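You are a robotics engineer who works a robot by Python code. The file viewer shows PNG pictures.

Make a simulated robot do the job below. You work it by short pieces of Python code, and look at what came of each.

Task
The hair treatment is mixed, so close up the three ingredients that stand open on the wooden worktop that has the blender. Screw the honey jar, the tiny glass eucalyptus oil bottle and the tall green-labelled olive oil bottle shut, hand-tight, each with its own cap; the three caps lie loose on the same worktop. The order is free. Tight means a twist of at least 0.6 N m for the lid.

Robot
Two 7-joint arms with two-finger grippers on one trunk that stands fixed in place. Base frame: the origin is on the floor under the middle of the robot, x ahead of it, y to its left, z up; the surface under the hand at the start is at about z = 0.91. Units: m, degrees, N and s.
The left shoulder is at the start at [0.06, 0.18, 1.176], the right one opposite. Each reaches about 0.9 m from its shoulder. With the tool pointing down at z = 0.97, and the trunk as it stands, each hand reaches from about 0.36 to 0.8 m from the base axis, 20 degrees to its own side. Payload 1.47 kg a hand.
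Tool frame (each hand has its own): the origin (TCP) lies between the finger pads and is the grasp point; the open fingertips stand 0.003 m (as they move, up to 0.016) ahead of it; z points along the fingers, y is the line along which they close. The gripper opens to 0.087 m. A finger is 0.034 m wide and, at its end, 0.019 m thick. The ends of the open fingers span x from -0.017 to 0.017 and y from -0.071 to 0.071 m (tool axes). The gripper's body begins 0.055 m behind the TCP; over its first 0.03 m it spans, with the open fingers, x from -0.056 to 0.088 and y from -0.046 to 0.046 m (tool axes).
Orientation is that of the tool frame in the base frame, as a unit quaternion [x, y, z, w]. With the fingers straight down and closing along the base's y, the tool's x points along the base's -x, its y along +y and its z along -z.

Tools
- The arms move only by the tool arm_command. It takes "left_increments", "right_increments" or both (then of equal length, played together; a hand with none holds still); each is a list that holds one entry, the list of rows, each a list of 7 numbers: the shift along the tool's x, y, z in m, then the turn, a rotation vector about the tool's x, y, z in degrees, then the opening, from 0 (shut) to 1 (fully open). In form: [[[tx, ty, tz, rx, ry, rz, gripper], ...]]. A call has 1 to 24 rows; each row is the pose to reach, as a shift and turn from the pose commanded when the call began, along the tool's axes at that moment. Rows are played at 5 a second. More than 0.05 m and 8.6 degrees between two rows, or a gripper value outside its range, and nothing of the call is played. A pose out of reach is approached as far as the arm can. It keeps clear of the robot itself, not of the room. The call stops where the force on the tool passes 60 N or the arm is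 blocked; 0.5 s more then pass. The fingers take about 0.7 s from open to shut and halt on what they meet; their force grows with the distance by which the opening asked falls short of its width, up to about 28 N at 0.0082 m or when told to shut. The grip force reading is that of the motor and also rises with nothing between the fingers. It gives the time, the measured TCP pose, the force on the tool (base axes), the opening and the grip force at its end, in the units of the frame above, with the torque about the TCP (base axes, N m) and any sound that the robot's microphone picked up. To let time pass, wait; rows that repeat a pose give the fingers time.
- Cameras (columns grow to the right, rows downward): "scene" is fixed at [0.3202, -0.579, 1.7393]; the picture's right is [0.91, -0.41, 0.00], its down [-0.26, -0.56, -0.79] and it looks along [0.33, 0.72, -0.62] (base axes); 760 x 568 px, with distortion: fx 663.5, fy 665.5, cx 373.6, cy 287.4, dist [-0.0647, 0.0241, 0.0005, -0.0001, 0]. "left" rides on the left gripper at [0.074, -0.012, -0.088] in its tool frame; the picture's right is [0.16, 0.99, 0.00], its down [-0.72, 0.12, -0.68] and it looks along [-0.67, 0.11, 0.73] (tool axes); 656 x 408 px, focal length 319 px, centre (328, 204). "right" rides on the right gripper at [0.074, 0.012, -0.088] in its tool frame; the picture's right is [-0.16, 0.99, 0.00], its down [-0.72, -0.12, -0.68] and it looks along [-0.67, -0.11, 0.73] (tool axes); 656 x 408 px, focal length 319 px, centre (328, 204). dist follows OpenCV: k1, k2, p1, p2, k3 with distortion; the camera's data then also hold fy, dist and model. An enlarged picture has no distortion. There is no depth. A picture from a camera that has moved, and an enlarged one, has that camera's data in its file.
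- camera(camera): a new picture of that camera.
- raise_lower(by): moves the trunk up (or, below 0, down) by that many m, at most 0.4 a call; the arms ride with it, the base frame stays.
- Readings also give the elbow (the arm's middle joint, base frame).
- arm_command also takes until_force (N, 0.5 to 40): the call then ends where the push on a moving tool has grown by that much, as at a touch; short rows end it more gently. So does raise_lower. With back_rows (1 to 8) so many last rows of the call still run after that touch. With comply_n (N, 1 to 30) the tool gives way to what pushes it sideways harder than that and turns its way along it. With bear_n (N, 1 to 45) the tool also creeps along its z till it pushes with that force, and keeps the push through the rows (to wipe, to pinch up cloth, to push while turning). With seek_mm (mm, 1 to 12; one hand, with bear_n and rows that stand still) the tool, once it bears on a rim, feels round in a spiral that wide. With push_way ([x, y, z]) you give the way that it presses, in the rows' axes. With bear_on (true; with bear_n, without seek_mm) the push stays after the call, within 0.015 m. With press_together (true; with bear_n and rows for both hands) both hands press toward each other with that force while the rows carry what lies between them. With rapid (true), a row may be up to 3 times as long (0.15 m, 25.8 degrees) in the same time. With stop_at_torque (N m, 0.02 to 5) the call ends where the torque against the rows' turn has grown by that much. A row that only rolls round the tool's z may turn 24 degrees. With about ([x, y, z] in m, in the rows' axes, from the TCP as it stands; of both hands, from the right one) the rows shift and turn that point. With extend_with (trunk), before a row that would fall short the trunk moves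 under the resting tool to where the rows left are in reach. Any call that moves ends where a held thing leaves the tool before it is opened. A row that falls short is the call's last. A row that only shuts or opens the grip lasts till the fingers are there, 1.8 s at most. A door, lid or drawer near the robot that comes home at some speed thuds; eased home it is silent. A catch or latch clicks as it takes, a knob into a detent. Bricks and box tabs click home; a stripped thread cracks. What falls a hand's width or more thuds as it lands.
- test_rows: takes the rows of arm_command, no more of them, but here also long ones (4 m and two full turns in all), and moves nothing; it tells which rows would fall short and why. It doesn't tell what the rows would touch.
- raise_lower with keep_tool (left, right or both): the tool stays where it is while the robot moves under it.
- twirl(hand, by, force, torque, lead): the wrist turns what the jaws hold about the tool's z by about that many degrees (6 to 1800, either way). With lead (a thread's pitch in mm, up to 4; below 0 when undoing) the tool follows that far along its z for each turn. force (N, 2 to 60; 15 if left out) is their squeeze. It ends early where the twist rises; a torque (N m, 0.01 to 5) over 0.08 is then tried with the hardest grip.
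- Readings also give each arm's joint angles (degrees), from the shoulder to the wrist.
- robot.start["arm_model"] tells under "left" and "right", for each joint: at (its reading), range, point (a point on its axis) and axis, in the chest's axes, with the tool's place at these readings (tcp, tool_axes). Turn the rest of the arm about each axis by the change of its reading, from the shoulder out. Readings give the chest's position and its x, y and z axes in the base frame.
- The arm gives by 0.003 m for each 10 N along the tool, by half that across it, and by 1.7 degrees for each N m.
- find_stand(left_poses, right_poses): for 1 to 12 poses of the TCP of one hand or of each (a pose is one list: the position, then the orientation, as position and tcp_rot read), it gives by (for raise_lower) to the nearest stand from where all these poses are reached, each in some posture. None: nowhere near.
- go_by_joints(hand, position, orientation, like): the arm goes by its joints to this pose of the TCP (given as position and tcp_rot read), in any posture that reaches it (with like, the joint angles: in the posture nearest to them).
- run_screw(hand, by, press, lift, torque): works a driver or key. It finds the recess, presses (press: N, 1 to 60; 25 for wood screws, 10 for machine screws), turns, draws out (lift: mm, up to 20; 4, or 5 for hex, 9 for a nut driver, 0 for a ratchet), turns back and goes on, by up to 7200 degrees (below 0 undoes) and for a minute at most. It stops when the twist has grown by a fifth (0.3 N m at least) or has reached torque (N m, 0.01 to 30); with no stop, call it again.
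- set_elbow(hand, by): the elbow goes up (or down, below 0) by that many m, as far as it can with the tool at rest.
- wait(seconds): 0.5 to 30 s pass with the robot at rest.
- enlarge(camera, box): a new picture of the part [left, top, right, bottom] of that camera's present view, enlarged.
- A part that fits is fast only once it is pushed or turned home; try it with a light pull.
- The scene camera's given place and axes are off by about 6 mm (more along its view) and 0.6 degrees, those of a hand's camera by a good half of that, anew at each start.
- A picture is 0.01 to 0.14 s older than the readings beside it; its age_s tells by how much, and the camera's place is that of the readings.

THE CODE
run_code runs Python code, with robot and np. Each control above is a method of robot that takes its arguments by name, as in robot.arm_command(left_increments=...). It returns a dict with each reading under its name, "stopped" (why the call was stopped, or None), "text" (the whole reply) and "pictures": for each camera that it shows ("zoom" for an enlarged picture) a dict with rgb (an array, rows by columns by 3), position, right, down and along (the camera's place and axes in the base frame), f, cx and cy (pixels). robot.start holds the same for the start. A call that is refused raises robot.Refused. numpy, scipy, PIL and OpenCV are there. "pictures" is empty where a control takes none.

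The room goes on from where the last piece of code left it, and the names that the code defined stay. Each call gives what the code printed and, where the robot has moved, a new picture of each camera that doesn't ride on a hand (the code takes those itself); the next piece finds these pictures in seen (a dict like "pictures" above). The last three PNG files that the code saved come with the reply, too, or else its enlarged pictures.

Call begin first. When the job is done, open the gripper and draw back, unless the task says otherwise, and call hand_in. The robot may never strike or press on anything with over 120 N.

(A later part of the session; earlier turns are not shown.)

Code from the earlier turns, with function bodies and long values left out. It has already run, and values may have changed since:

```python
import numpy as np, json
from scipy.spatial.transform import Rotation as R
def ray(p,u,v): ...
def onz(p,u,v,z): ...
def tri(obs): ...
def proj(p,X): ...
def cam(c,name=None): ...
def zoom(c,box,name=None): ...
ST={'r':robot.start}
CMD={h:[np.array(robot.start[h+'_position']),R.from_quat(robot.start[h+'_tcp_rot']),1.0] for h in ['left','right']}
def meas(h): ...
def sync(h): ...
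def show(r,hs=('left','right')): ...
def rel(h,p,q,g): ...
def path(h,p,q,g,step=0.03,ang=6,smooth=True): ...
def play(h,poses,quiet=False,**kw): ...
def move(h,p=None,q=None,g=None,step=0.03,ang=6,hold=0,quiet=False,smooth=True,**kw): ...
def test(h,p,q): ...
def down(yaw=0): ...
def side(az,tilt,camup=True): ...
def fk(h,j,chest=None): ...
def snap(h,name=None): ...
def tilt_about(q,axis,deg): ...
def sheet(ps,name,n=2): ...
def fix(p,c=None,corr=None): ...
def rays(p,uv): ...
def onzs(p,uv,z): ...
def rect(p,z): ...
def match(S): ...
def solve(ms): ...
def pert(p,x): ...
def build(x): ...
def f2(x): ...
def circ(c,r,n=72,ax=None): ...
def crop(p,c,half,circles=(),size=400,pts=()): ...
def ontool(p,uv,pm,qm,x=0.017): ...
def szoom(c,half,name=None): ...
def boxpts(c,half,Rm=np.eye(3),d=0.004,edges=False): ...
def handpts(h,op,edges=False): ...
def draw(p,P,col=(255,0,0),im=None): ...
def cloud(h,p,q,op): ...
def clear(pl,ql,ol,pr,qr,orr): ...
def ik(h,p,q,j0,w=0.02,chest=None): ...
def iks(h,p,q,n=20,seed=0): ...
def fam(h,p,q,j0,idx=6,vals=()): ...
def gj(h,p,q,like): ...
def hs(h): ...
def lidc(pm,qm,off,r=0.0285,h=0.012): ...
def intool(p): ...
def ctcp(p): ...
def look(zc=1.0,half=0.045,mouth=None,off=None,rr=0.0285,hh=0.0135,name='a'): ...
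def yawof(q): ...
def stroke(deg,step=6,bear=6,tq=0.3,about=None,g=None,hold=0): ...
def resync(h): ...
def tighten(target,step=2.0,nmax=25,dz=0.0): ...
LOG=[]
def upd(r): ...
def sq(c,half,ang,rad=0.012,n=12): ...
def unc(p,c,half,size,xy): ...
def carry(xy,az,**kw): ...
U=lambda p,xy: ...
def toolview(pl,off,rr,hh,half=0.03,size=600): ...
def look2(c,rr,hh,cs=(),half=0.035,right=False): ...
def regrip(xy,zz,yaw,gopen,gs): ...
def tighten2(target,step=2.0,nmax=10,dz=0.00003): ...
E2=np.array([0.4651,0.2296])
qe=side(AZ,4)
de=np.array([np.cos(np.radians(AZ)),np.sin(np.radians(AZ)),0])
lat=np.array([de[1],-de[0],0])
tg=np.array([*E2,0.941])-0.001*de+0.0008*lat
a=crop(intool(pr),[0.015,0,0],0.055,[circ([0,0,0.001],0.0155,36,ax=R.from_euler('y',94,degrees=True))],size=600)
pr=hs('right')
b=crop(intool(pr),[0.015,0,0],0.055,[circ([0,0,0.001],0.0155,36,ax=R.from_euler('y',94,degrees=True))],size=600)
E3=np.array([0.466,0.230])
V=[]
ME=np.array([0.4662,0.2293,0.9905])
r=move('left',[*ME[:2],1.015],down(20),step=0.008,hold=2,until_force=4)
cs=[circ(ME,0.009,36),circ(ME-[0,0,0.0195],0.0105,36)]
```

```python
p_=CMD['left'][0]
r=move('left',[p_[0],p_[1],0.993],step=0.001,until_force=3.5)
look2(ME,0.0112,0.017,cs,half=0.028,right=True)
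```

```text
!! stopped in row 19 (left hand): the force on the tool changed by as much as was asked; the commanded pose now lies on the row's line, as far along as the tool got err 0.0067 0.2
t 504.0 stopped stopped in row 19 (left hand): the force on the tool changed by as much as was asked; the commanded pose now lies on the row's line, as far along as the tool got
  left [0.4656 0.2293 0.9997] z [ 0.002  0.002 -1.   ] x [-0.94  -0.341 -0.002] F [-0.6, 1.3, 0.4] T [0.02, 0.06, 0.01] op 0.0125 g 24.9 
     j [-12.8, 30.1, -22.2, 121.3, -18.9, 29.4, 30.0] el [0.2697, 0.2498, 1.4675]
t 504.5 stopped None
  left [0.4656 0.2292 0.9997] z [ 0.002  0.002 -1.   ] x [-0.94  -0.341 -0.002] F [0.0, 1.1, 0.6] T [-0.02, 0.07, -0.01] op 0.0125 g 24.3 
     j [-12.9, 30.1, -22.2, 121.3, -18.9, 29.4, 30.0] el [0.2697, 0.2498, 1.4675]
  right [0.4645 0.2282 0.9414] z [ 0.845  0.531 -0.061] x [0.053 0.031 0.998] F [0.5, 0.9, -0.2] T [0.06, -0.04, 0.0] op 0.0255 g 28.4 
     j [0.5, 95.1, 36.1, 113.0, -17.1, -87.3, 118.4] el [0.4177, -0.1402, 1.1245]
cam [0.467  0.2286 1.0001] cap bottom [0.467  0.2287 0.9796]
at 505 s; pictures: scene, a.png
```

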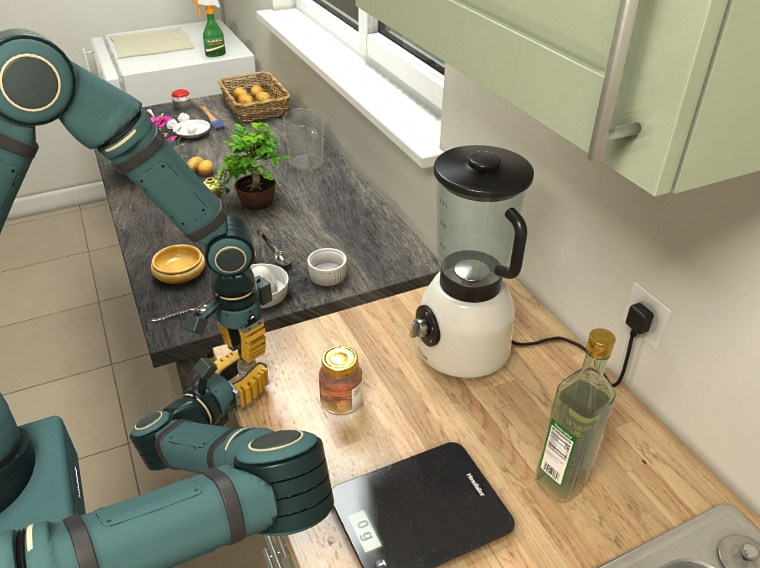

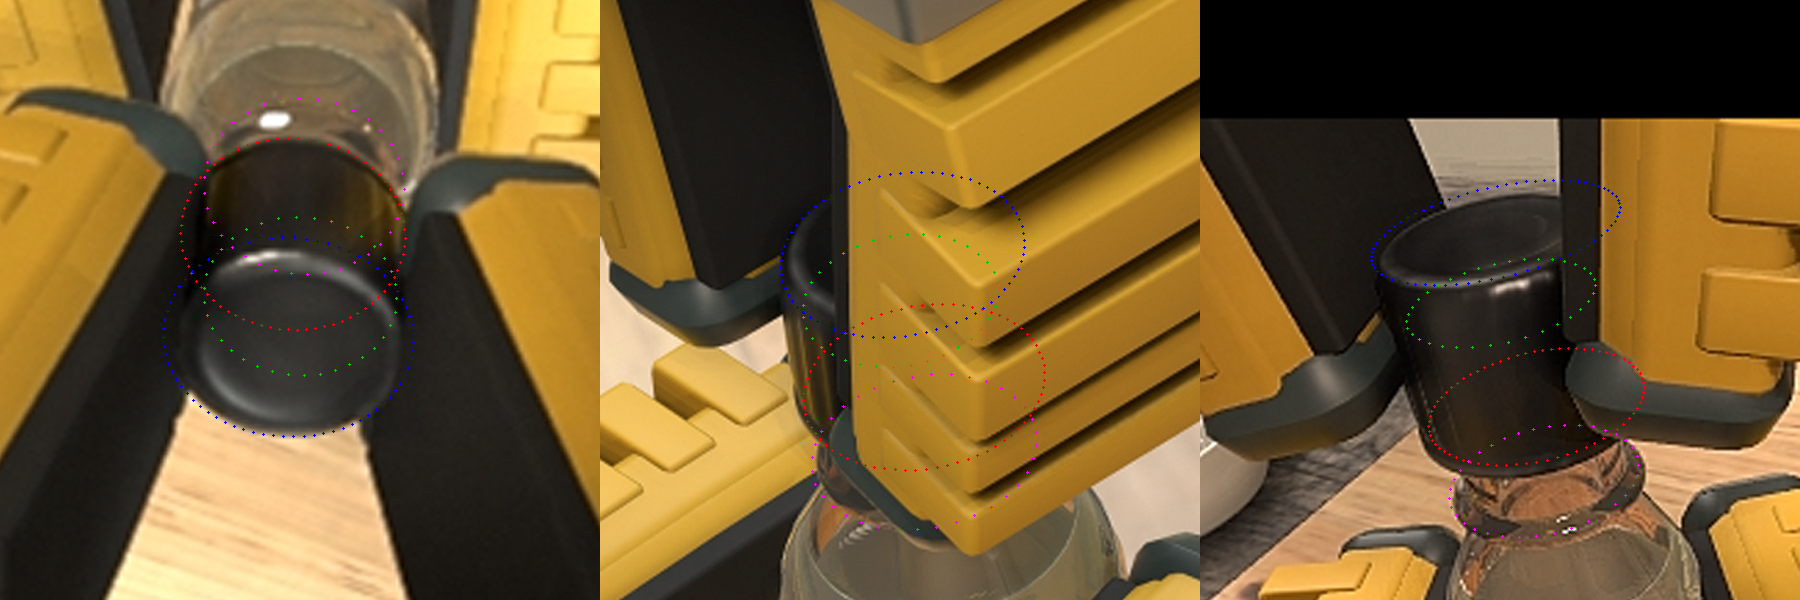

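```python
for k in range(2):
    r=stroke(96,step=4,bear=4,tq=0.15)
    if r['stopped']: break
look2(ME,0.0112,0.017,cs,half=0.028,right=True)
```

```text
turned 95.7 yaw -75.8
t 510.2 stopped None
  left [0.4646 0.2288 0.9993] z [ 0.006  0.001 -1.   ] x [-0.246  0.969 -0.001] F [0.9, 0.4, 3.6] T [0.02, -0.01, 0.0] op 0.0135 g 25.5 
     j [6.8, 28.4, 1.1, 121.5, -38.6, 33.9, -48.7] el [0.2641, 0.3058, 1.4507]
  right [0.4644 0.2282 0.9413] z [ 0.847  0.528 -0.063] x [0.054 0.032 0.998] F [0.4, -0.8, -0.4] T [0.05, -0.05, -0.02] op 0.0255 g 28.4 
     j [0.5, 95.1, 36.1, 113.0, -17.0, -87.3, 118.3] el [0.4177, -0.1402, 1.1245]
["left joints allow a turn about the tool's z of: [140.0, -310.0]"]
turned 96.0 yaw -171.7
t 515.4 stopped None
  left [0.4656 0.2293 0.9984] z [-0.     0.002 -1.   ] x [0.99  0.144 0.   ] F [-0.2, -0.2, 5.5] T [-0.06, 0.04, 0.01] op 0.0135 g 25.7 
     j [23.4, 30.3, 20.9, 121.3, -51.2, 40.5, -134.1] el [0.262, 0.3478, 1.4312]
  right [0.4644 0.2281 0.9413] z [ 0.844  0.533 -0.061] x [0.053 0.031 0.998] F [0.3, 0.3, 0.4] T [0.04, -0.07, -0.01] op 0.0255 g 28.6 
     j [0.5, 95.2, 36.1, 113.0, -17.1, -87.3, 118.4] el [0.4177, -0.1402, 1.1245]
["left joints allow a turn about the tool's z of: [50.0, -360.0]"]
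t 515.9 stopped None
  left [0.4656 0.2292 0.9983] z [-0.     0.002 -1.   ] x [0.99  0.144 0.   ] F [0.8, 0.4, 4.5] T [-0.02, 0.01, 0.02] op 0.0135 g 25.6 
     j [23.4, 30.3, 20.9, 121.3, -51.2, 40.5, -134.1] el [0.262, 0.3478, 1.4312]
  right [0.4644 0.2281 0.9413] z [ 0.844  0.532 -0.063] x [0.054 0.033 0.998] F [-0.1, -0.7, -0.1] T [0.0, -0.04, -0.04] op 0.0255 g 27.9 
     j [0.5, 95.2, 36.1, 113.0, -17.1, -87.3, 118.4] el [0.4177, -0.1402, 1.1245]
cam [0.466  0.2288 0.9988] cap bottom [0.466  0.2288 0.9783]
at 516 s; pictures: scene, a.png
```

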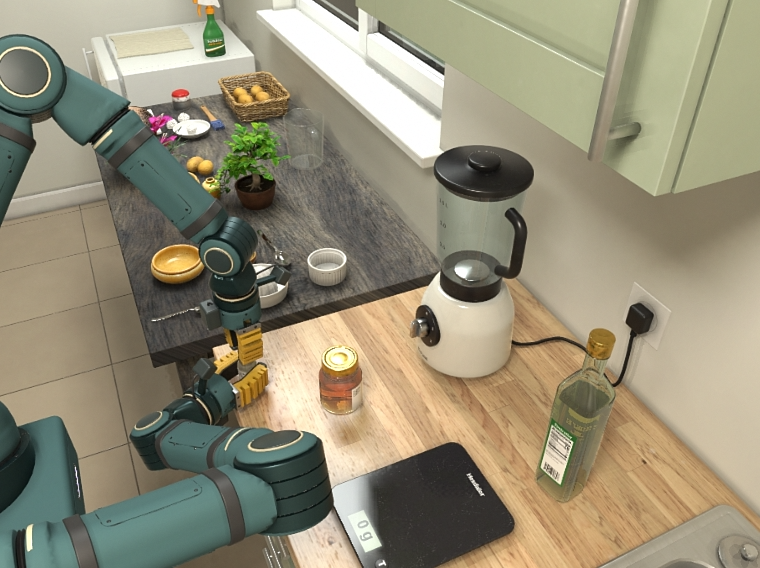

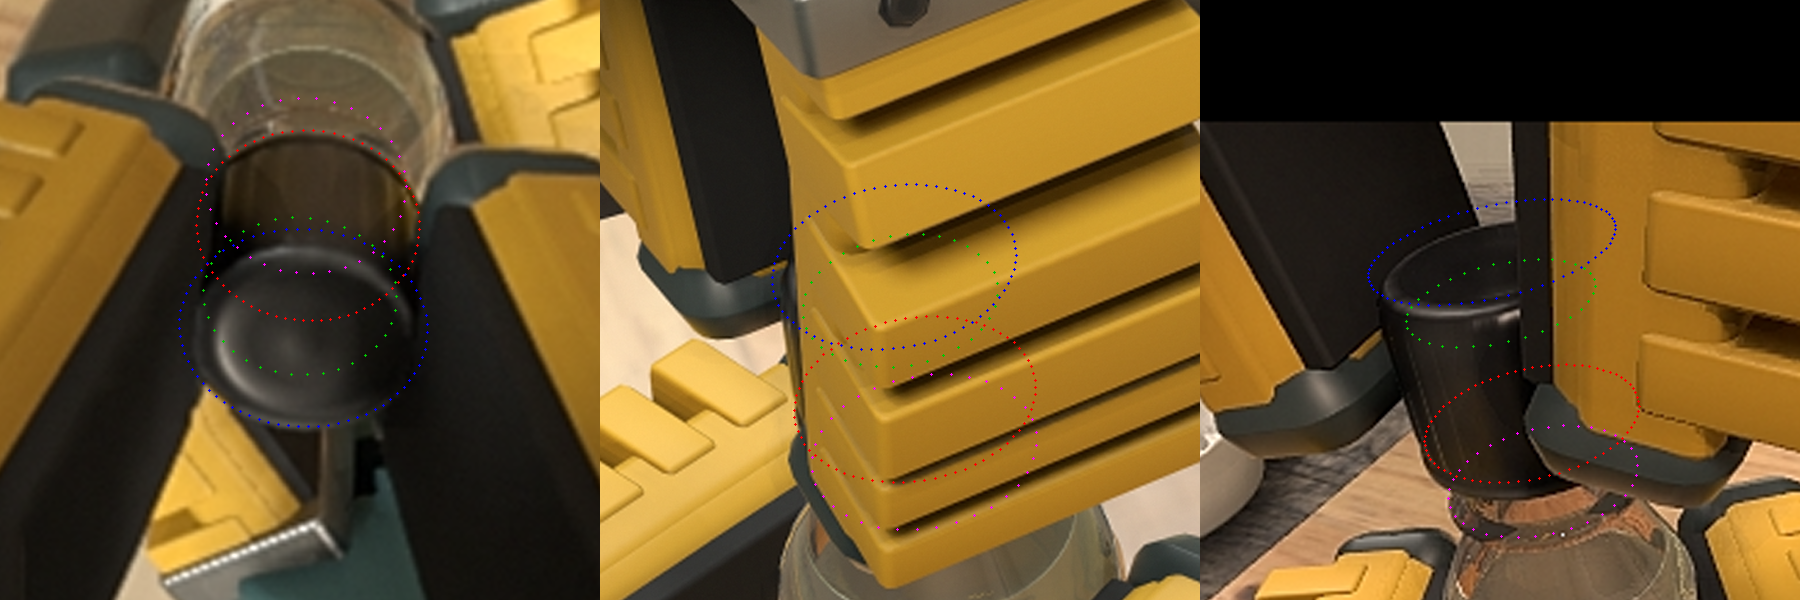

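```python
r=regrip([0.4660,0.2291],0.995,-20,0.38,(0.3,0.22,0.12,0.0,0.0))
r=stroke(72,step=3,bear=4,tq=0.13)
OFF=np.array([0,0,0.019])
look2(ME,0.0112,0.017,cs,half=0.028,right=True)
```

```text
t 526.5 stopped None
  left [0.4663 0.2293 0.9947] z [ 0.004  0.001 -1.   ] x [-0.937  0.35  -0.004] F [-0.1, 0.6, 5.3] T [0.01, 0.01, 0.0] op 0.0117 g 29.8 
     j [-5.2, 29.7, -13.3, 121.4, -27.8, 29.9, -2.6] el [0.2718, 0.2732, 1.4609]
turned 63.9 yaw -84.4
t 532.2 stopped stopped in row 22 (left hand): the torque grew by the amount asked; the commanded pose is now the measured one
  left [0.4661 0.2293 0.9943] z [ 0.006 -0.005 -1.   ] x [-0.097  0.995 -0.006] F [-0.9, -0.5, 0.4] T [-0.01, 0.02, 0.09] op 0.0109 g 29.0 
     j [8.1, 29.1, 2.3, 121.4, -39.8, 33.7, -56.4] el [0.2682, 0.3099, 1.4457]
  right [0.4645 0.2282 0.9414] z [ 0.848  0.526 -0.065] x [0.057 0.032 0.998] F [0.3, 0.2, -0.1] T [0.01, -0.04, -0.12] op 0.0248 g 26.9 
     j [0.4, 95.3, 36.3, 113.0, -16.9, -87.5, 118.3] el [0.4189, -0.1406, 1.1256]
["left joints allow a turn about the tool's z of: [130.0, -320.0]", 'stopped in row 22 (left hand): the torque grew by the amount asked; the commanded pose is now the measured one']
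t 532.7 stopped None
  left [0.4661 0.2293 0.9943] z [ 0.006 -0.005 -1.   ] x [-0.099  0.995 -0.006] F [-0.2, 0.0, 0.0] T [-0.01, 0.01, 0.07] op 0.0109 g 29.0 
     j [8.1, 29.1, 2.3, 121.4, -39.8, 33.7, -56.3] el [0.2682, 0.3099, 1.4457]
  right [0.4645 0.2282 0.9414] z [ 0.848  0.527 -0.062] x [0.055 0.03  0.998] F [0.3, 0.5, 0.5] T [0.0, 0.0, -0.08] op 0.0248 g 27.7 
     j [0.4, 95.3, 36.3, 113.0, -16.9, -87.5, 118.3] el [0.4189, -0.1406, 1.1256]
cam [0.467  0.2308 0.9932] cap bottom [0.4671 0.2308 0.9742]
at 533 s; pictures: scene, a.png
```

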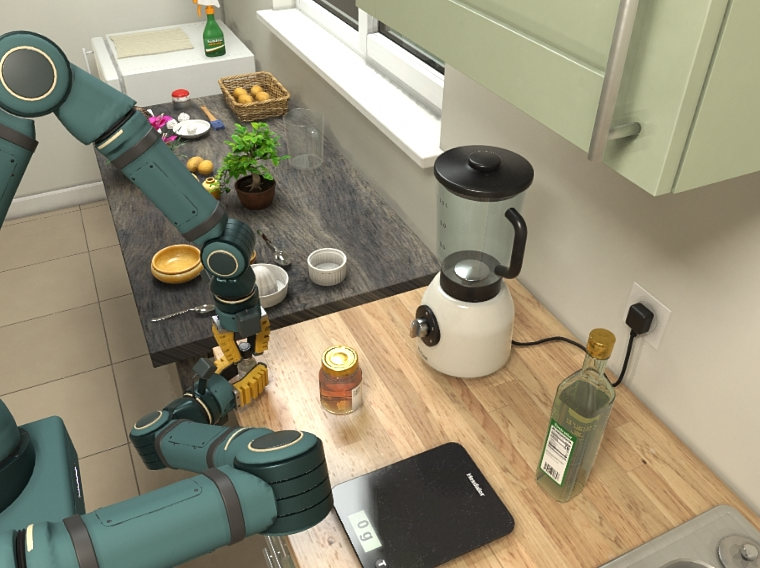

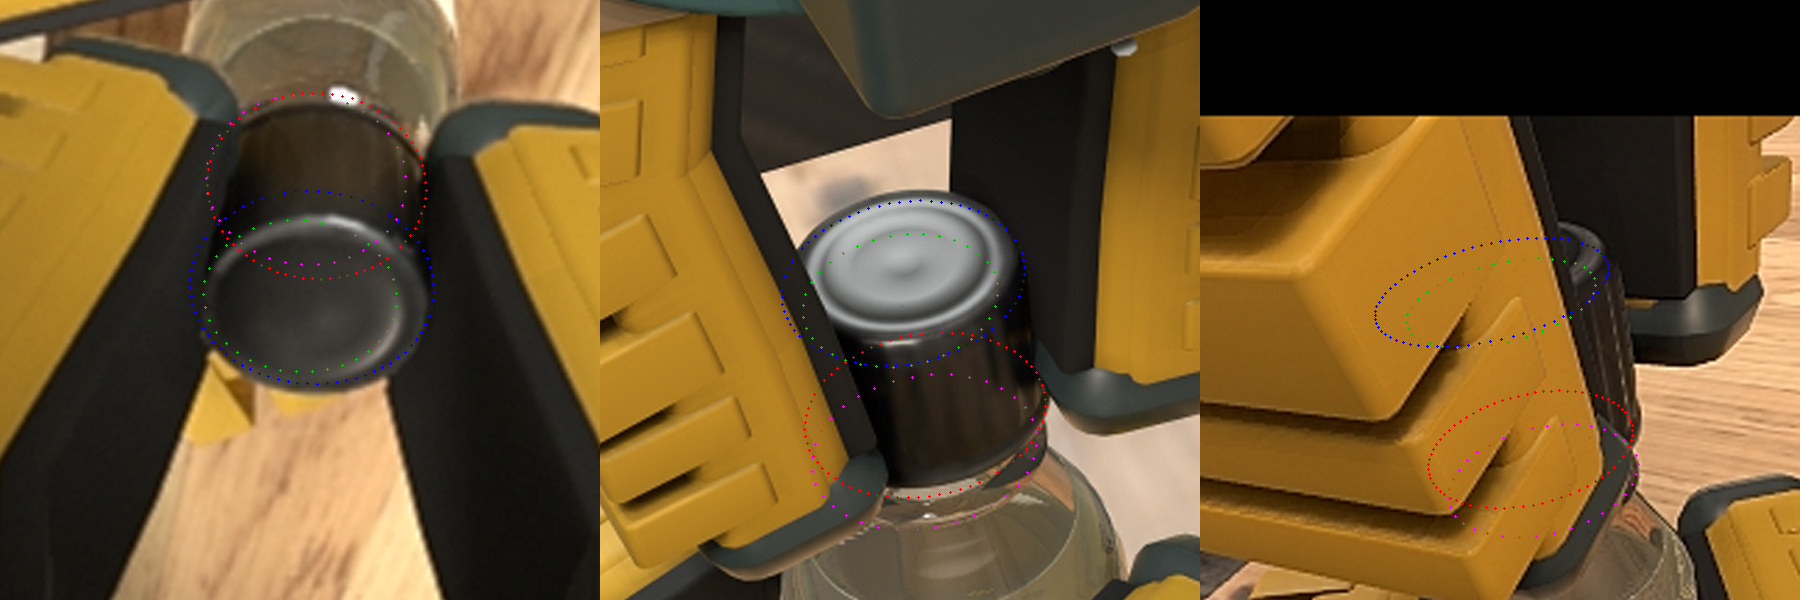

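```python
pr0=hs('right')
h_=tighten2(0.66,step=2.5,nmax=16)
pr1=hs('right')
sheet([crop(intool(p),[0.015,0,0],0.055,size=600) for p in (pr0,pr1)],'a',2)
```

```text
0 yaw -86.6 T 0.132 0.11 0.13 -0.14 -0.15 F [0.2, 0.6, 0.1] op 0.0105 0.0252 
1 yaw -89.1 T 0.16 0.17 0.15 -0.17 -0.15 F [-0.6, -0.2, -0.4] op 0.0105 0.0252 
2 yaw -91.5 T 0.173 0.18 0.17 -0.18 -0.16 F [-0.1, 0.3, 0.0] op 0.0105 0.0259 
3 yaw -93.9 T 0.198 0.21 0.19 -0.2 -0.19 F [0.0, 0.6, 0.3] op 0.0105 0.0259 
4 yaw -96.8 T 0.205 0.22 0.18 -0.22 -0.2 F [-1.0, -0.4, -0.5] op 0.0105 0.0266 
5 yaw -98.9 T 0.19 0.2 0.18 -0.21 -0.17 F [-0.7, 0.0, -0.7] op 0.0105 0.0266 
6 yaw -101.7 T 0.19 0.21 0.2 -0.15 -0.2 F [-0.4, 0.9, -0.7] op 0.0105 0.0268 
7 yaw -104.0 T 0.21 0.19 0.22 -0.22 -0.21 F [-1.8, 0.5, 0.7] op 0.0101 0.0266 
8 yaw -106.7 T 0.24 0.25 0.27 -0.23 -0.21 F [-2.5, 1.2, 0.2] op 0.0101 0.0266 
9 yaw -108.8 T 0.252 0.25 0.25 -0.26 -0.25 F [-1.9, 0.8, 0.7] op 0.0101 0.0266 
10 yaw -111.3 T 0.235 0.22 0.23 -0.23 -0.26 F [-2.5, 0.4, 0.1] op 0.0101 0.0269 
11 yaw -114.1 T 0.19 0.19 0.18 -0.17 -0.22 F [-2.5, 0.6, -0.2] op 0.0101 0.0285 
12 yaw -116.7 T 0.132 0.16 0.12 -0.13 -0.12 F [-4.7, -2.4, -0.3] op 0.0101 0.029 
13 yaw -119.2 T 0.21 0.24 0.22 -0.16 -0.22 F [-5.4, -3.0, 0.5] op 0.0101 0.0295 
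14 yaw -121.3 T 0.288 0.29 0.3 -0.26 -0.3 F [-5.3, -1.6, 0.1] op 0.0101 0.0295 
15 yaw -123.6 T 0.355 0.34 0.33 -0.4 -0.35 F [-6.5, -1.6, 3.3] op 0.0104 0.0297
at 557 s; pictures: scene, a.png
```

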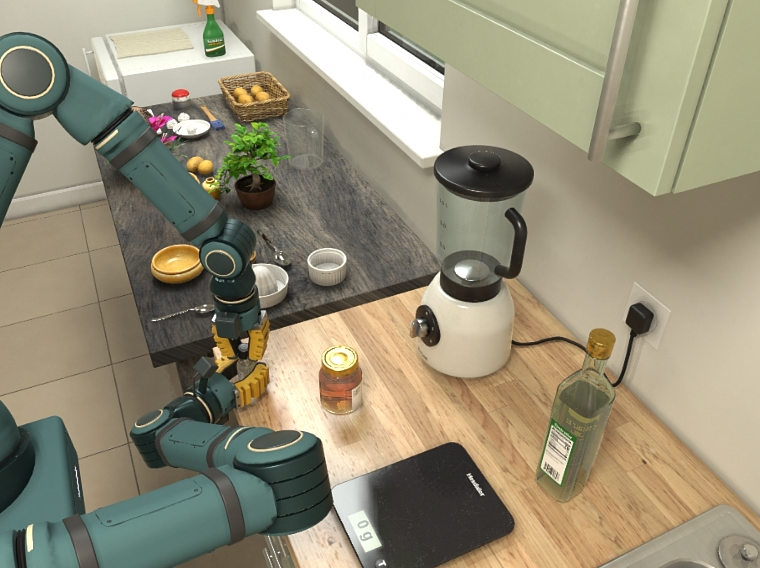

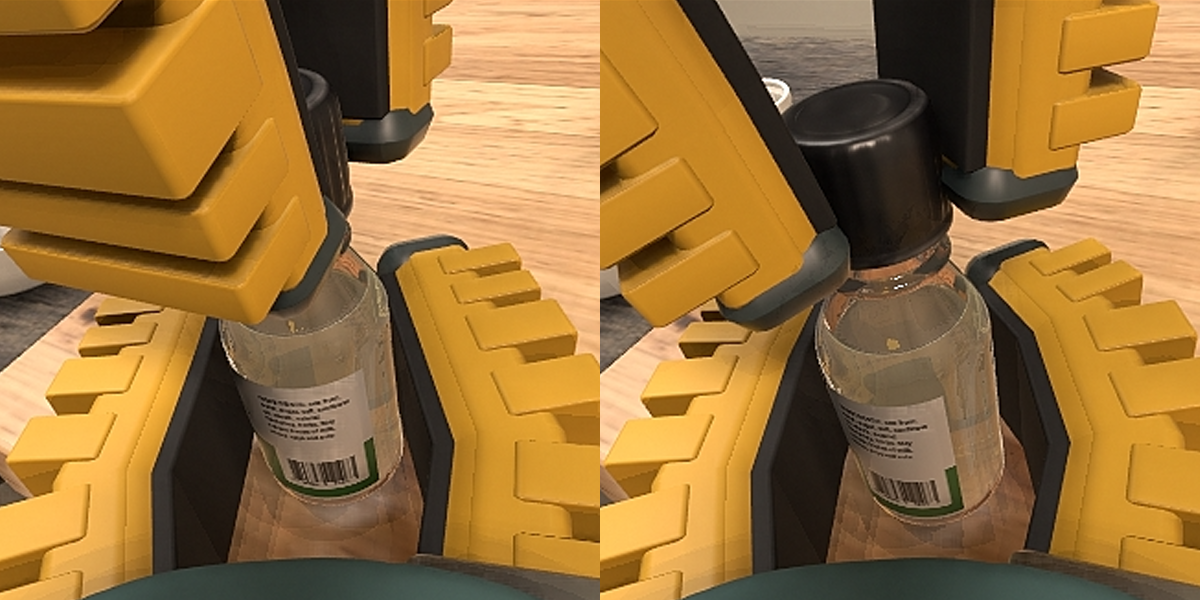

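```python
pl=hs('left');pr=hs('right');ps=szoom([*E3,0.96],0.06);show(ST['r']);print(ctcp(pl)[0],CMD['left'][0],ctcp(pr)[0],CMD['right'][0])
def botl(top,bot):
    top=np.array([*top,0.993]);bot=np.array([*bot,0.911]);f=lambda z: bot+(top-bot)*(z-0.911)/0.082
    a=(top-bot)/np.linalg.norm(top-bot);ax=R.align_vectors([a],[[0,0,1]])[0]
    return [circ(f(0.993),0.0105,36,ax),circ(f(0.955),0.0155,36,ax),circ(f(0.9135),0.0152,36,ax),circ(f(0.971),0.0105,36,ax)]
cs=botl(np.array([0.4645,0.2285]),np.array([0.4645,0.2285])-0.008*de[:2])
sheet([crop(p,[*E3,0.955],0.06,cs,size=600) for p in (pl,pr,ps)],'a',3)
```

```text
t 557.6 stopped None
  left [0.4649 0.2278 0.9942] z [ 0.003 -0.01  -1.   ] x [ 0.554  0.833 -0.006] F [-6.4, -1.1, 2.4] T [-0.02, 0.14, 0.34] op 0.0104 g 27.4 
     j [15.5, 29.5, 11.1, 121.5, -45.2, 36.2, -91.0] el [0.2644, 0.3255, 1.4415]
  right [0.4667 0.2283 0.9413] z [ 0.854  0.516 -0.066] x [0.059 0.03  0.998] F [6.0, 3.1, 0.3] T [-0.04, 0.12, -0.38] op 0.0297 g 27.1 
     j [0.4, 95.4, 36.6, 112.6, -16.3, -87.6, 118.2] el [0.4204, -0.1388, 1.1201]
[0.4646 0.2293 0.9937] [0.4661 0.2293 0.9938] [0.4678 0.2297 0.9416] [0.4647 0.2284 0.941 ]
at 558 s; pictures: scene, a.png
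```

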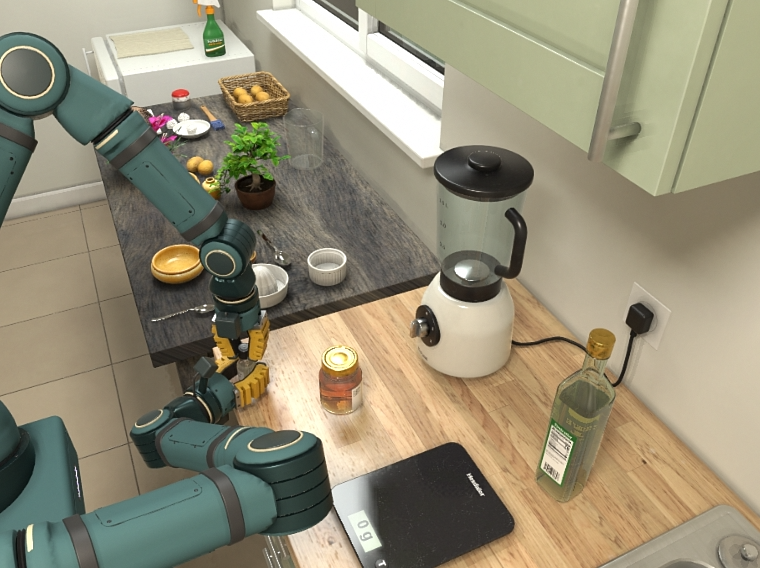

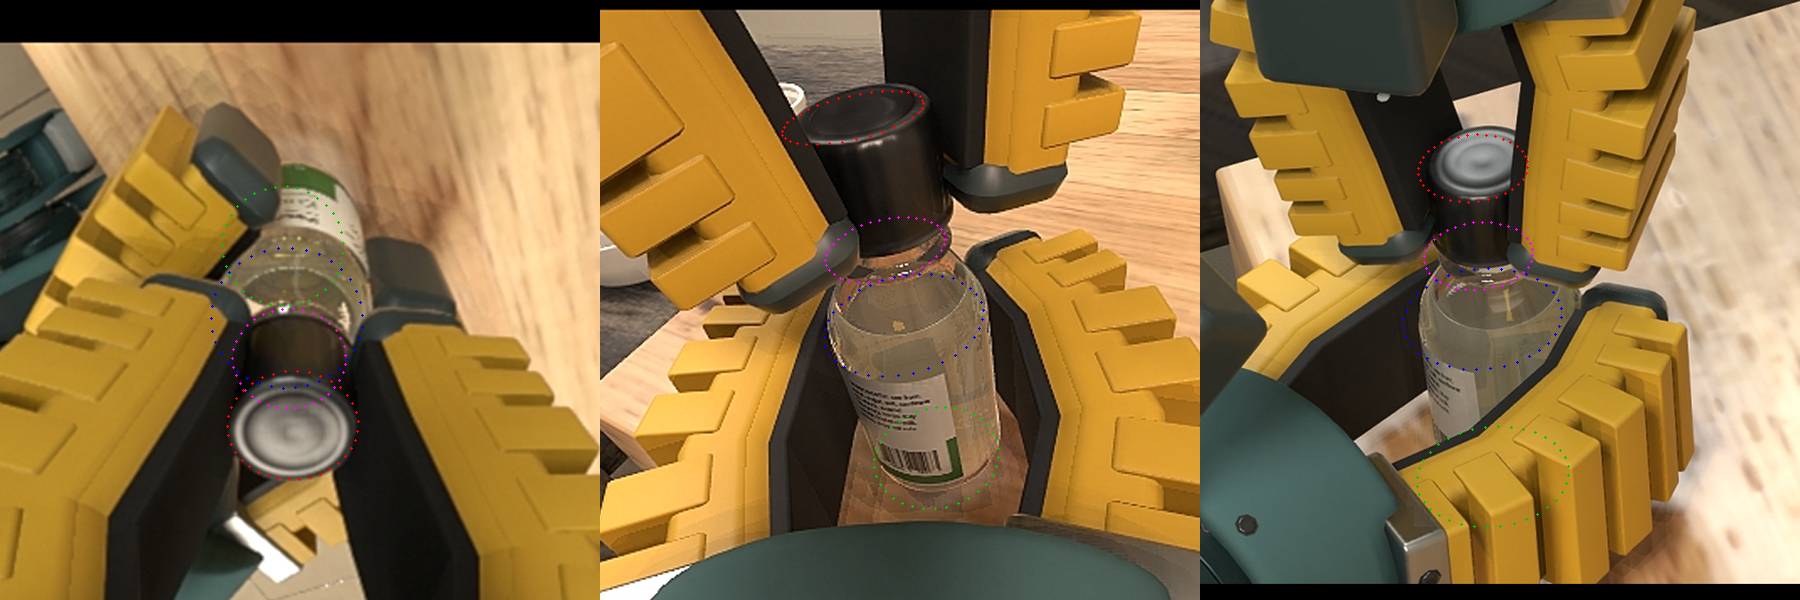

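```python
pr0=hs('right')
h_=tighten2(0.64,step=2,nmax=6)
pr1=hs('right')
sheet([crop(intool(p),[0.015,0,0],0.055,size=600) for p in (pr0,pr1)],'a',2)
```

```text
0 yaw -125.5 T 0.452 0.45 0.44 -0.45 -0.47 F [-6.3, -1.5, 0.1] op 0.0104 0.0301 
1 yaw -127.5 T 0.518 0.51 0.5 -0.54 -0.52 F [-4.4, -0.7, 0.9] op 0.0104 0.0301 
2 yaw -129.9 T 0.332 0.34 0.33 -0.33 -0.33 F [-6.3, -3.4, 0.0] op 0.0104 0.0276 
3 yaw -131.7 T 0.39 0.39 0.38 -0.41 -0.38 F [-7.3, -4.9, 0.1] op 0.0104 0.0278 
4 yaw -133.7 T 0.33 0.34 0.34 -0.31 -0.33 F [-7.8, -3.4, 0.7] op 0.0104 0.0283 
5 yaw -135.8 T 0.288 0.29 0.27 -0.27 -0.32 F [-8.2, -3.4, 0.9] op 0.0104 0.0286
at 567 s; pictures: scene, a.png
```

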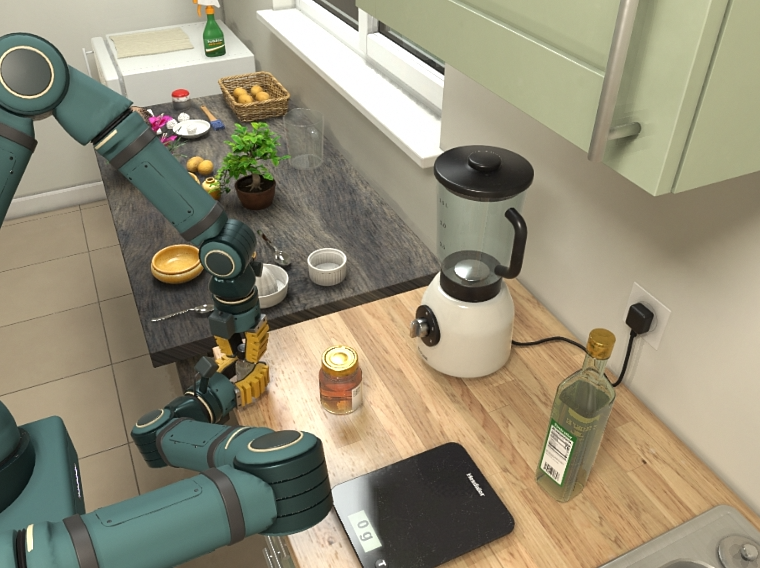

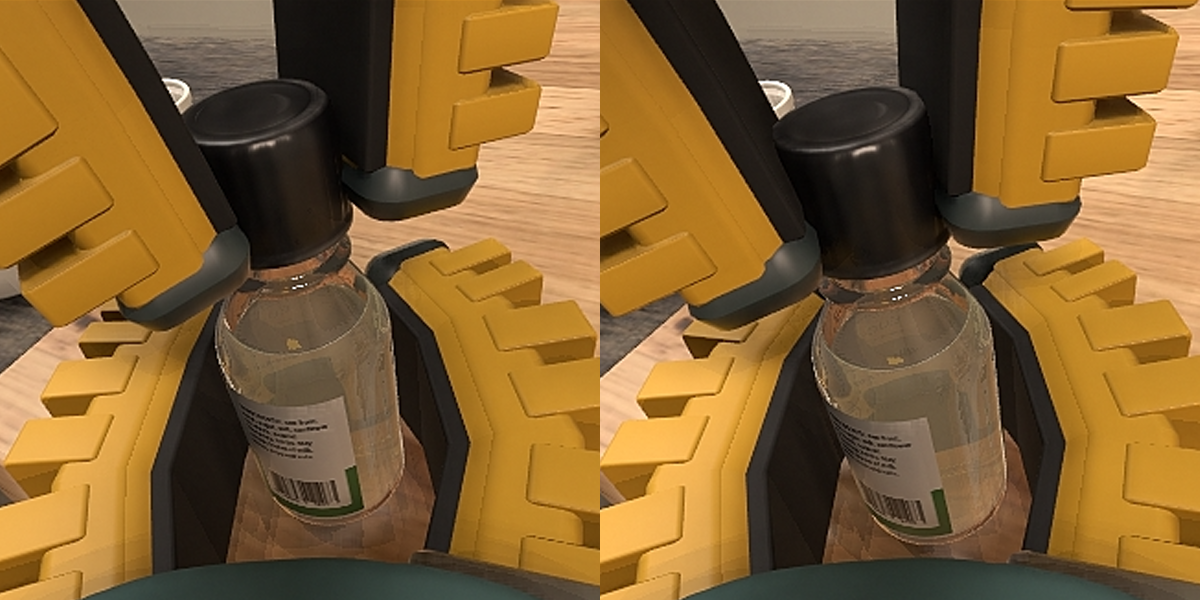

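```python
p_,q_,_=CMD['left']
play('left',[(p_,q_,g) for g in (0.06,0.12,0.18,0.25,0.32,0.40,0.40)],quiet=True)
move('left',p_+[0,0,0.06],step=0.01,quiet=True,hold=1)
pl=resync('left');pr0=resync('right');ps0=szoom([*E3,0.96],0.06)
p_,q_,_=CMD['right']
play('right',[(p_,q_,g) for g in (0.2,0.25,0.29,0.33,0.33,0.37,0.37,0.42,0.48,0.55,0.62,0.62)],quiet=True)
pl1=hs('left');pr1=hs('right');ps1=szoom([*E3,0.96],0.06);show(ST['r'])
E4=np.array([0.462,0.227]);cs=botl(E4,E4)
sheet([crop(p,[*E3,0.955],0.06,cs,size=600) for p in (pl,pr0,ps0,pl1,pr1,ps1)],'a',3)
```

```text
!! None err 0.0062 1.1
  !! None err 0.0068 1.2
t 578.1 stopped None
  left [0.4708 0.2337 1.0513] z [ 0.003 -0.003 -1.   ] x [0.726 0.688 0.   ] F [0.1, 0.1, 0.0] T [0.02, 0.02, 0.03] op 0.0366 g 4.1 
     j [18.9, 23.3, 17.9, 119.3, -39.8, 44.7, -108.6] el [0.2312, 0.3337, 1.461]
  right [0.4641 0.2284 0.9409] z [ 0.848  0.527 -0.063] x [0.057 0.028 0.998] F [0.3, 0.0, 0.4] T [0.0, -0.02, -0.01] op 0.0556 g 3.6 
     j [0.6, 95.3, 36.3, 112.9, -17.1, -87.4, 118.4] el [0.4204, -0.1377, 1.1202]
at 578 s; pictures: scene, a.png
```

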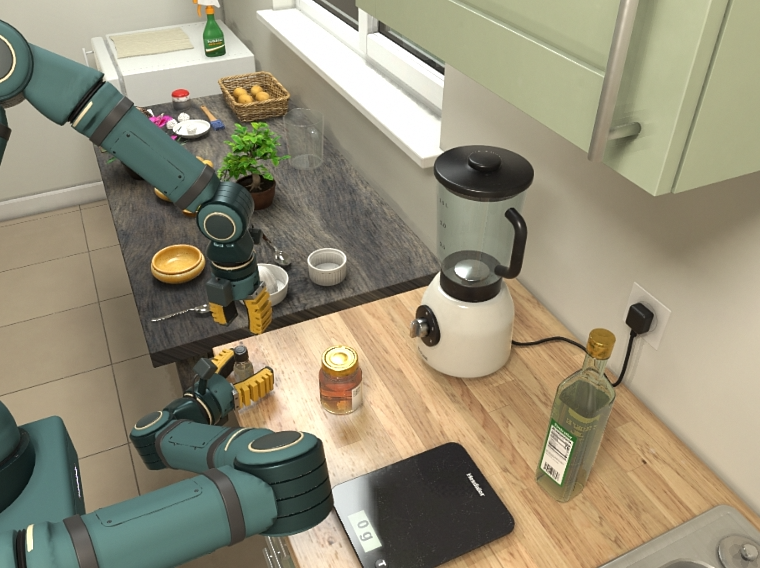

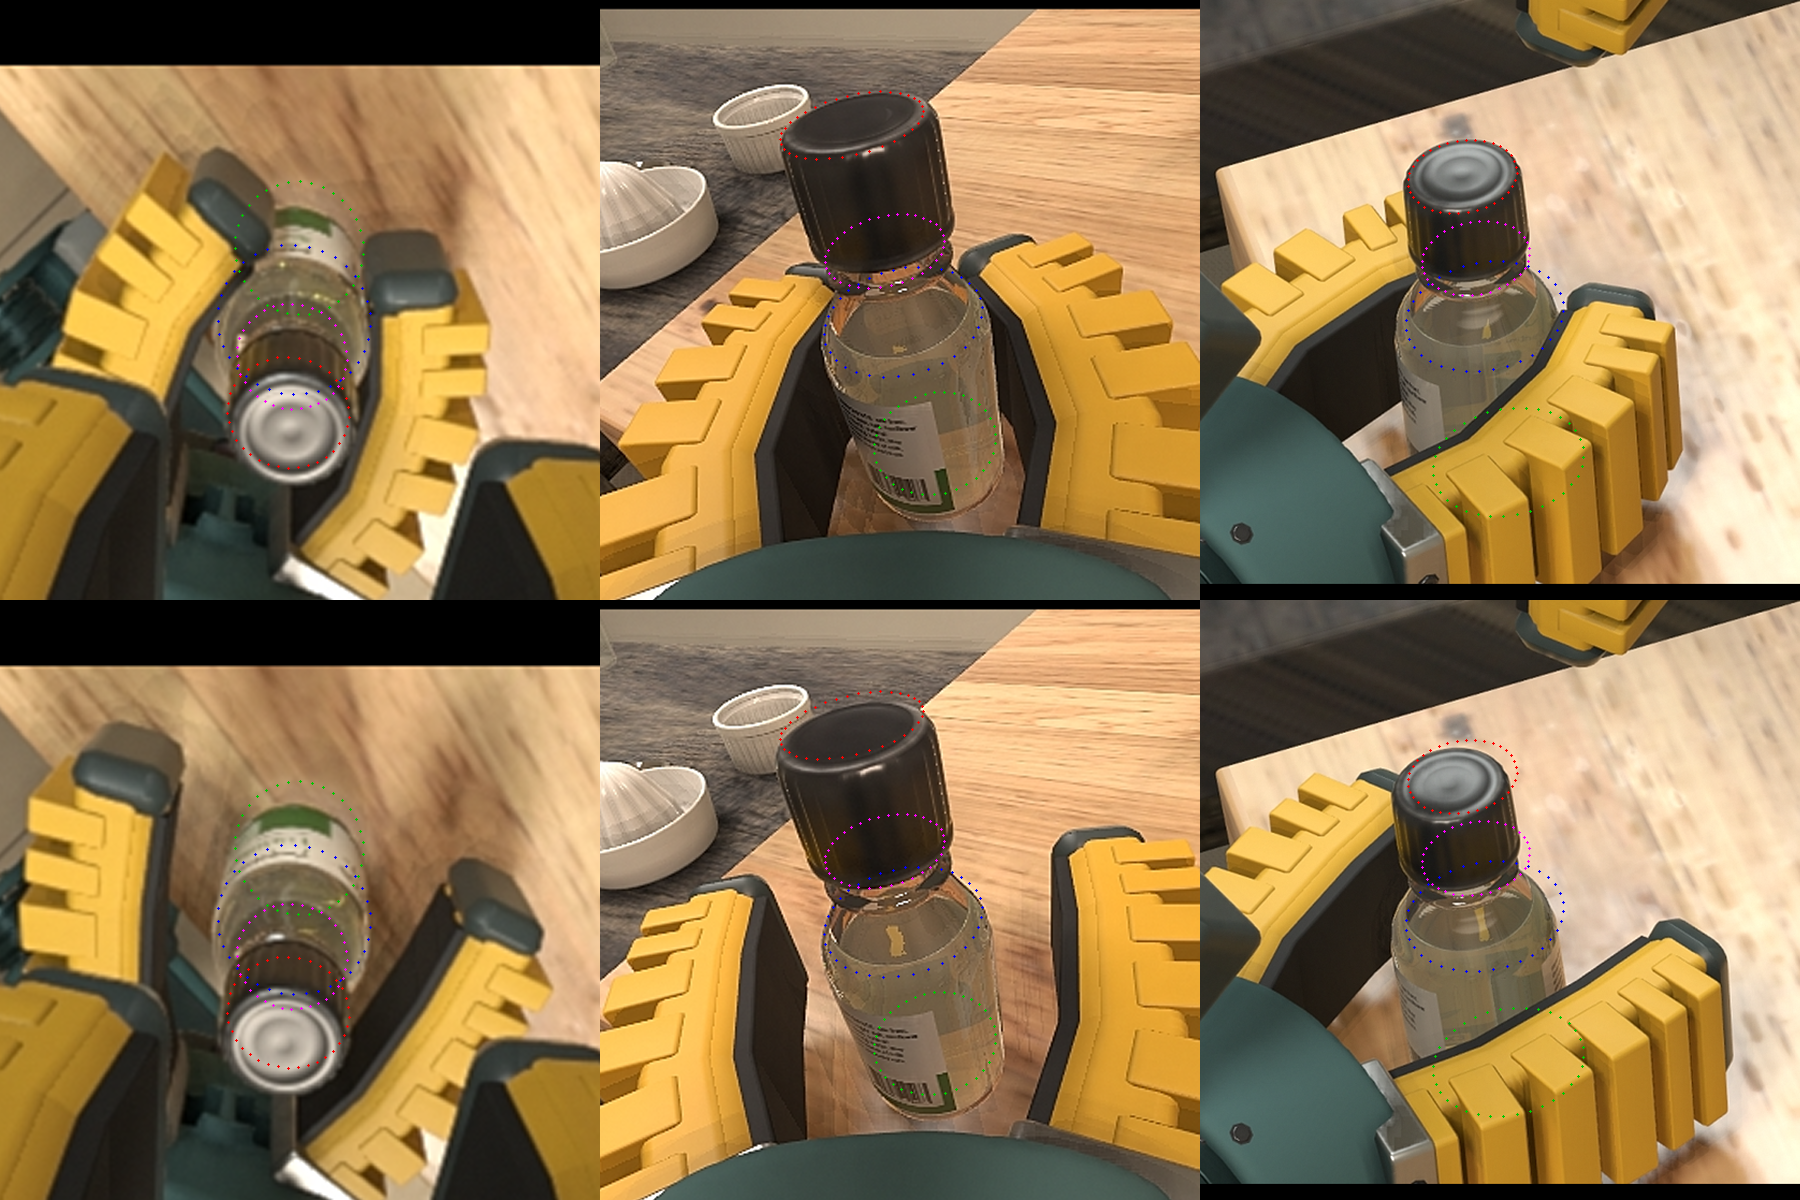

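```python
for t in LOG[-16:]:
    L=t.split('\n');print([l for l in L if l.startswith(('time','left_position','left_wrist','left_opening'))])
print(set(l.split(':')[0] for t in LOG for l in t.split('\n')))
p_,q_,_=CMD['right']
move('right',p_-0.065*de+[0,0,0.002],step=0.01,quiet=True,hold=1)
pr=resync('right')
move('right',p_-0.07*de+[0,0,0.14],quiet=True)
move('right',[0.50,-0.05,1.10],side(40,8),g=1,quiet=True)
E4=np.array([0.4588,0.2252])
V=[]
for yaw in (-170,-90):
    r=move('left',[*E4,1.045],down(yaw),g=0.55,quiet=True,hold=1);V.append(resync('left'))
V.append(szoom([*E4,0.955],0.06))
cs=botl(E4,E4)
sheet([crop(p,[*E4,0.965],0.05,cs,size=600) for p in V]+[crop(pr,[*E4,0.955],0.06,cs,size=600)],'a',2);show(ST['r'])
```

```text
['time: 562.1', 'left_position: [0.4645, 0.228, 0.9944]', 'left_wrist_force: [-6.3, -3.4, 0.0]', 'left_opening: 0.0104']
['time: 562.6', 'left_position: [0.4645, 0.228, 0.9944]', 'left_wrist_force: [-6.7, -4.0, -0.3]', 'left_opening: 0.0104']
['time: 563.5', 'left_position: [0.4645, 0.228, 0.9945]', 'left_wrist_force: [-7.3, -4.9, 0.1]', 'left_opening: 0.0104']
['time: 564.0', 'left_position: [0.4645, 0.228, 0.9945]', 'left_wrist_force: [-7.3, -3.8, 0.6]', 'left_opening: 0.0104']
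['time: 564.9', 'left_position: [0.4634, 0.2271, 0.9958]', 'left_wrist_force: [-7.8, -3.4, 0.7]', 'left_opening: 0.0104']
['time: 565.4', 'left_position: [0.4634, 0.2271, 0.9958]', 'left_wrist_force: [-7.0, -3.1, 0.5]', 'left_opening: 0.0104']
['time: 566.3', 'left_position: [0.463, 0.227, 0.9958]', 'left_wrist_force: [-8.2, -3.4, 0.9]', 'left_opening: 0.0104']
['time: 566.8', 'left_position: [0.463, 0.2269, 0.9958]', 'left_wrist_force: [-6.8, -3.2, 0.1]', 'left_opening: 0.0104']
['time: 567.3', 'left_position: [0.463, 0.2269, 0.9958]', 'left_wrist_force: [-7.8, -4.7, 0.6]', 'left_opening: 0.0104']
['time: 570.9', 'left_position: [0.4614, 0.2255, 0.9949]', 'left_wrist_force: [0.2, -0.2, -1.2]', 'left_opening: 0.0366']
['time: 572.9', 'left_position: [0.4708, 0.2336, 1.0512]', 'left_wrist_force: [0.0, 0.9, -0.3]', 'left_opening: 0.0366']
['time: 573.4', 'left_position: [0.4709, 0.2337, 1.0514]', 'left_wrist_force: [0.5, -1.0, 0.4]', 'left_opening: 0.0366']
['time: 573.9', 'left_position: [0.4708, 0.2337, 1.0513]', 'left_wrist_force: [-0.3, 0.0, 0.1]', 'left_opening: 0.0366']
['time: 577.1', 'left_position: [0.4708, 0.2337, 1.0513]', 'left_wrist_force: [1.0, -0.5, -0.2]', 'left_opening: 0.0366']
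['time: 577.6', 'left_position: [0.4708, 0.2337, 1.0513]', 'left_wrist_force: [-0.2, -0.5, -0.4]', 'left_opening: 0.0366']
['time: 578.1', 'left_position: [0.4708, 0.2337, 1.0513]', 'left_wrist_force: [0.1, 0.1, 0.0]', 'left_opening: 0.0366']
{'right_tcp_rot', 'left_grasp_force', 'trunk travel left (down, up)', 'right_mean force', 'left_torque', 'right_torque', 'stopped in row 19 (left hand)', 'stopped in row 4 (left hand)', 'right_joint angles', 'right_grasp_force', "right joints allow a turn about the tool's z of", 'left_tcp_rot', 'left_wrist_force', 'stopped in row 8 (left hand)', 'left_opening', "left joints allow a turn about the tool's z of", 'stopped in row 20 (left hand)', 'stopped in row 22 (left hand)', 'left_joint angles', 'stopped in row 10 (left hand)', 'chest position', 'right_position', 'chest axes', 'right_opening', 'time', 'left_position', 'left_elbow', 'right_elbow', 'left_mean force', 'right_wrist_force'}
t 591.9 stopped None
  left [0.4582 0.2247 1.0454] z [ 0.     0.003 -1.   ] x [0.    1.    0.003] F [0.9, 0.1, 0.6] T [0.0, 0.03, 0.0] op 0.0498 g 4.3 
     j [10.0, 22.4, 8.1, 122.2, -37.2, 40.9, -63.0] el [0.2306, 0.3134, 1.4711]
  right [ 0.4979 -0.0505  1.0985] z [ 0.758  0.637 -0.144] x [0.108 0.095 0.99 ] F [-0.3, 0.3, 0.2] T [-0.03, 0.03, 0.0] op 0.0868 g 0.1 
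     j [51.1, 51.7, 54.2, 142.4, -25.4, -44.5, 126.2] el [0.271, -0.4524, 1.3]
at 592 s; pictures: scene, a.png
```

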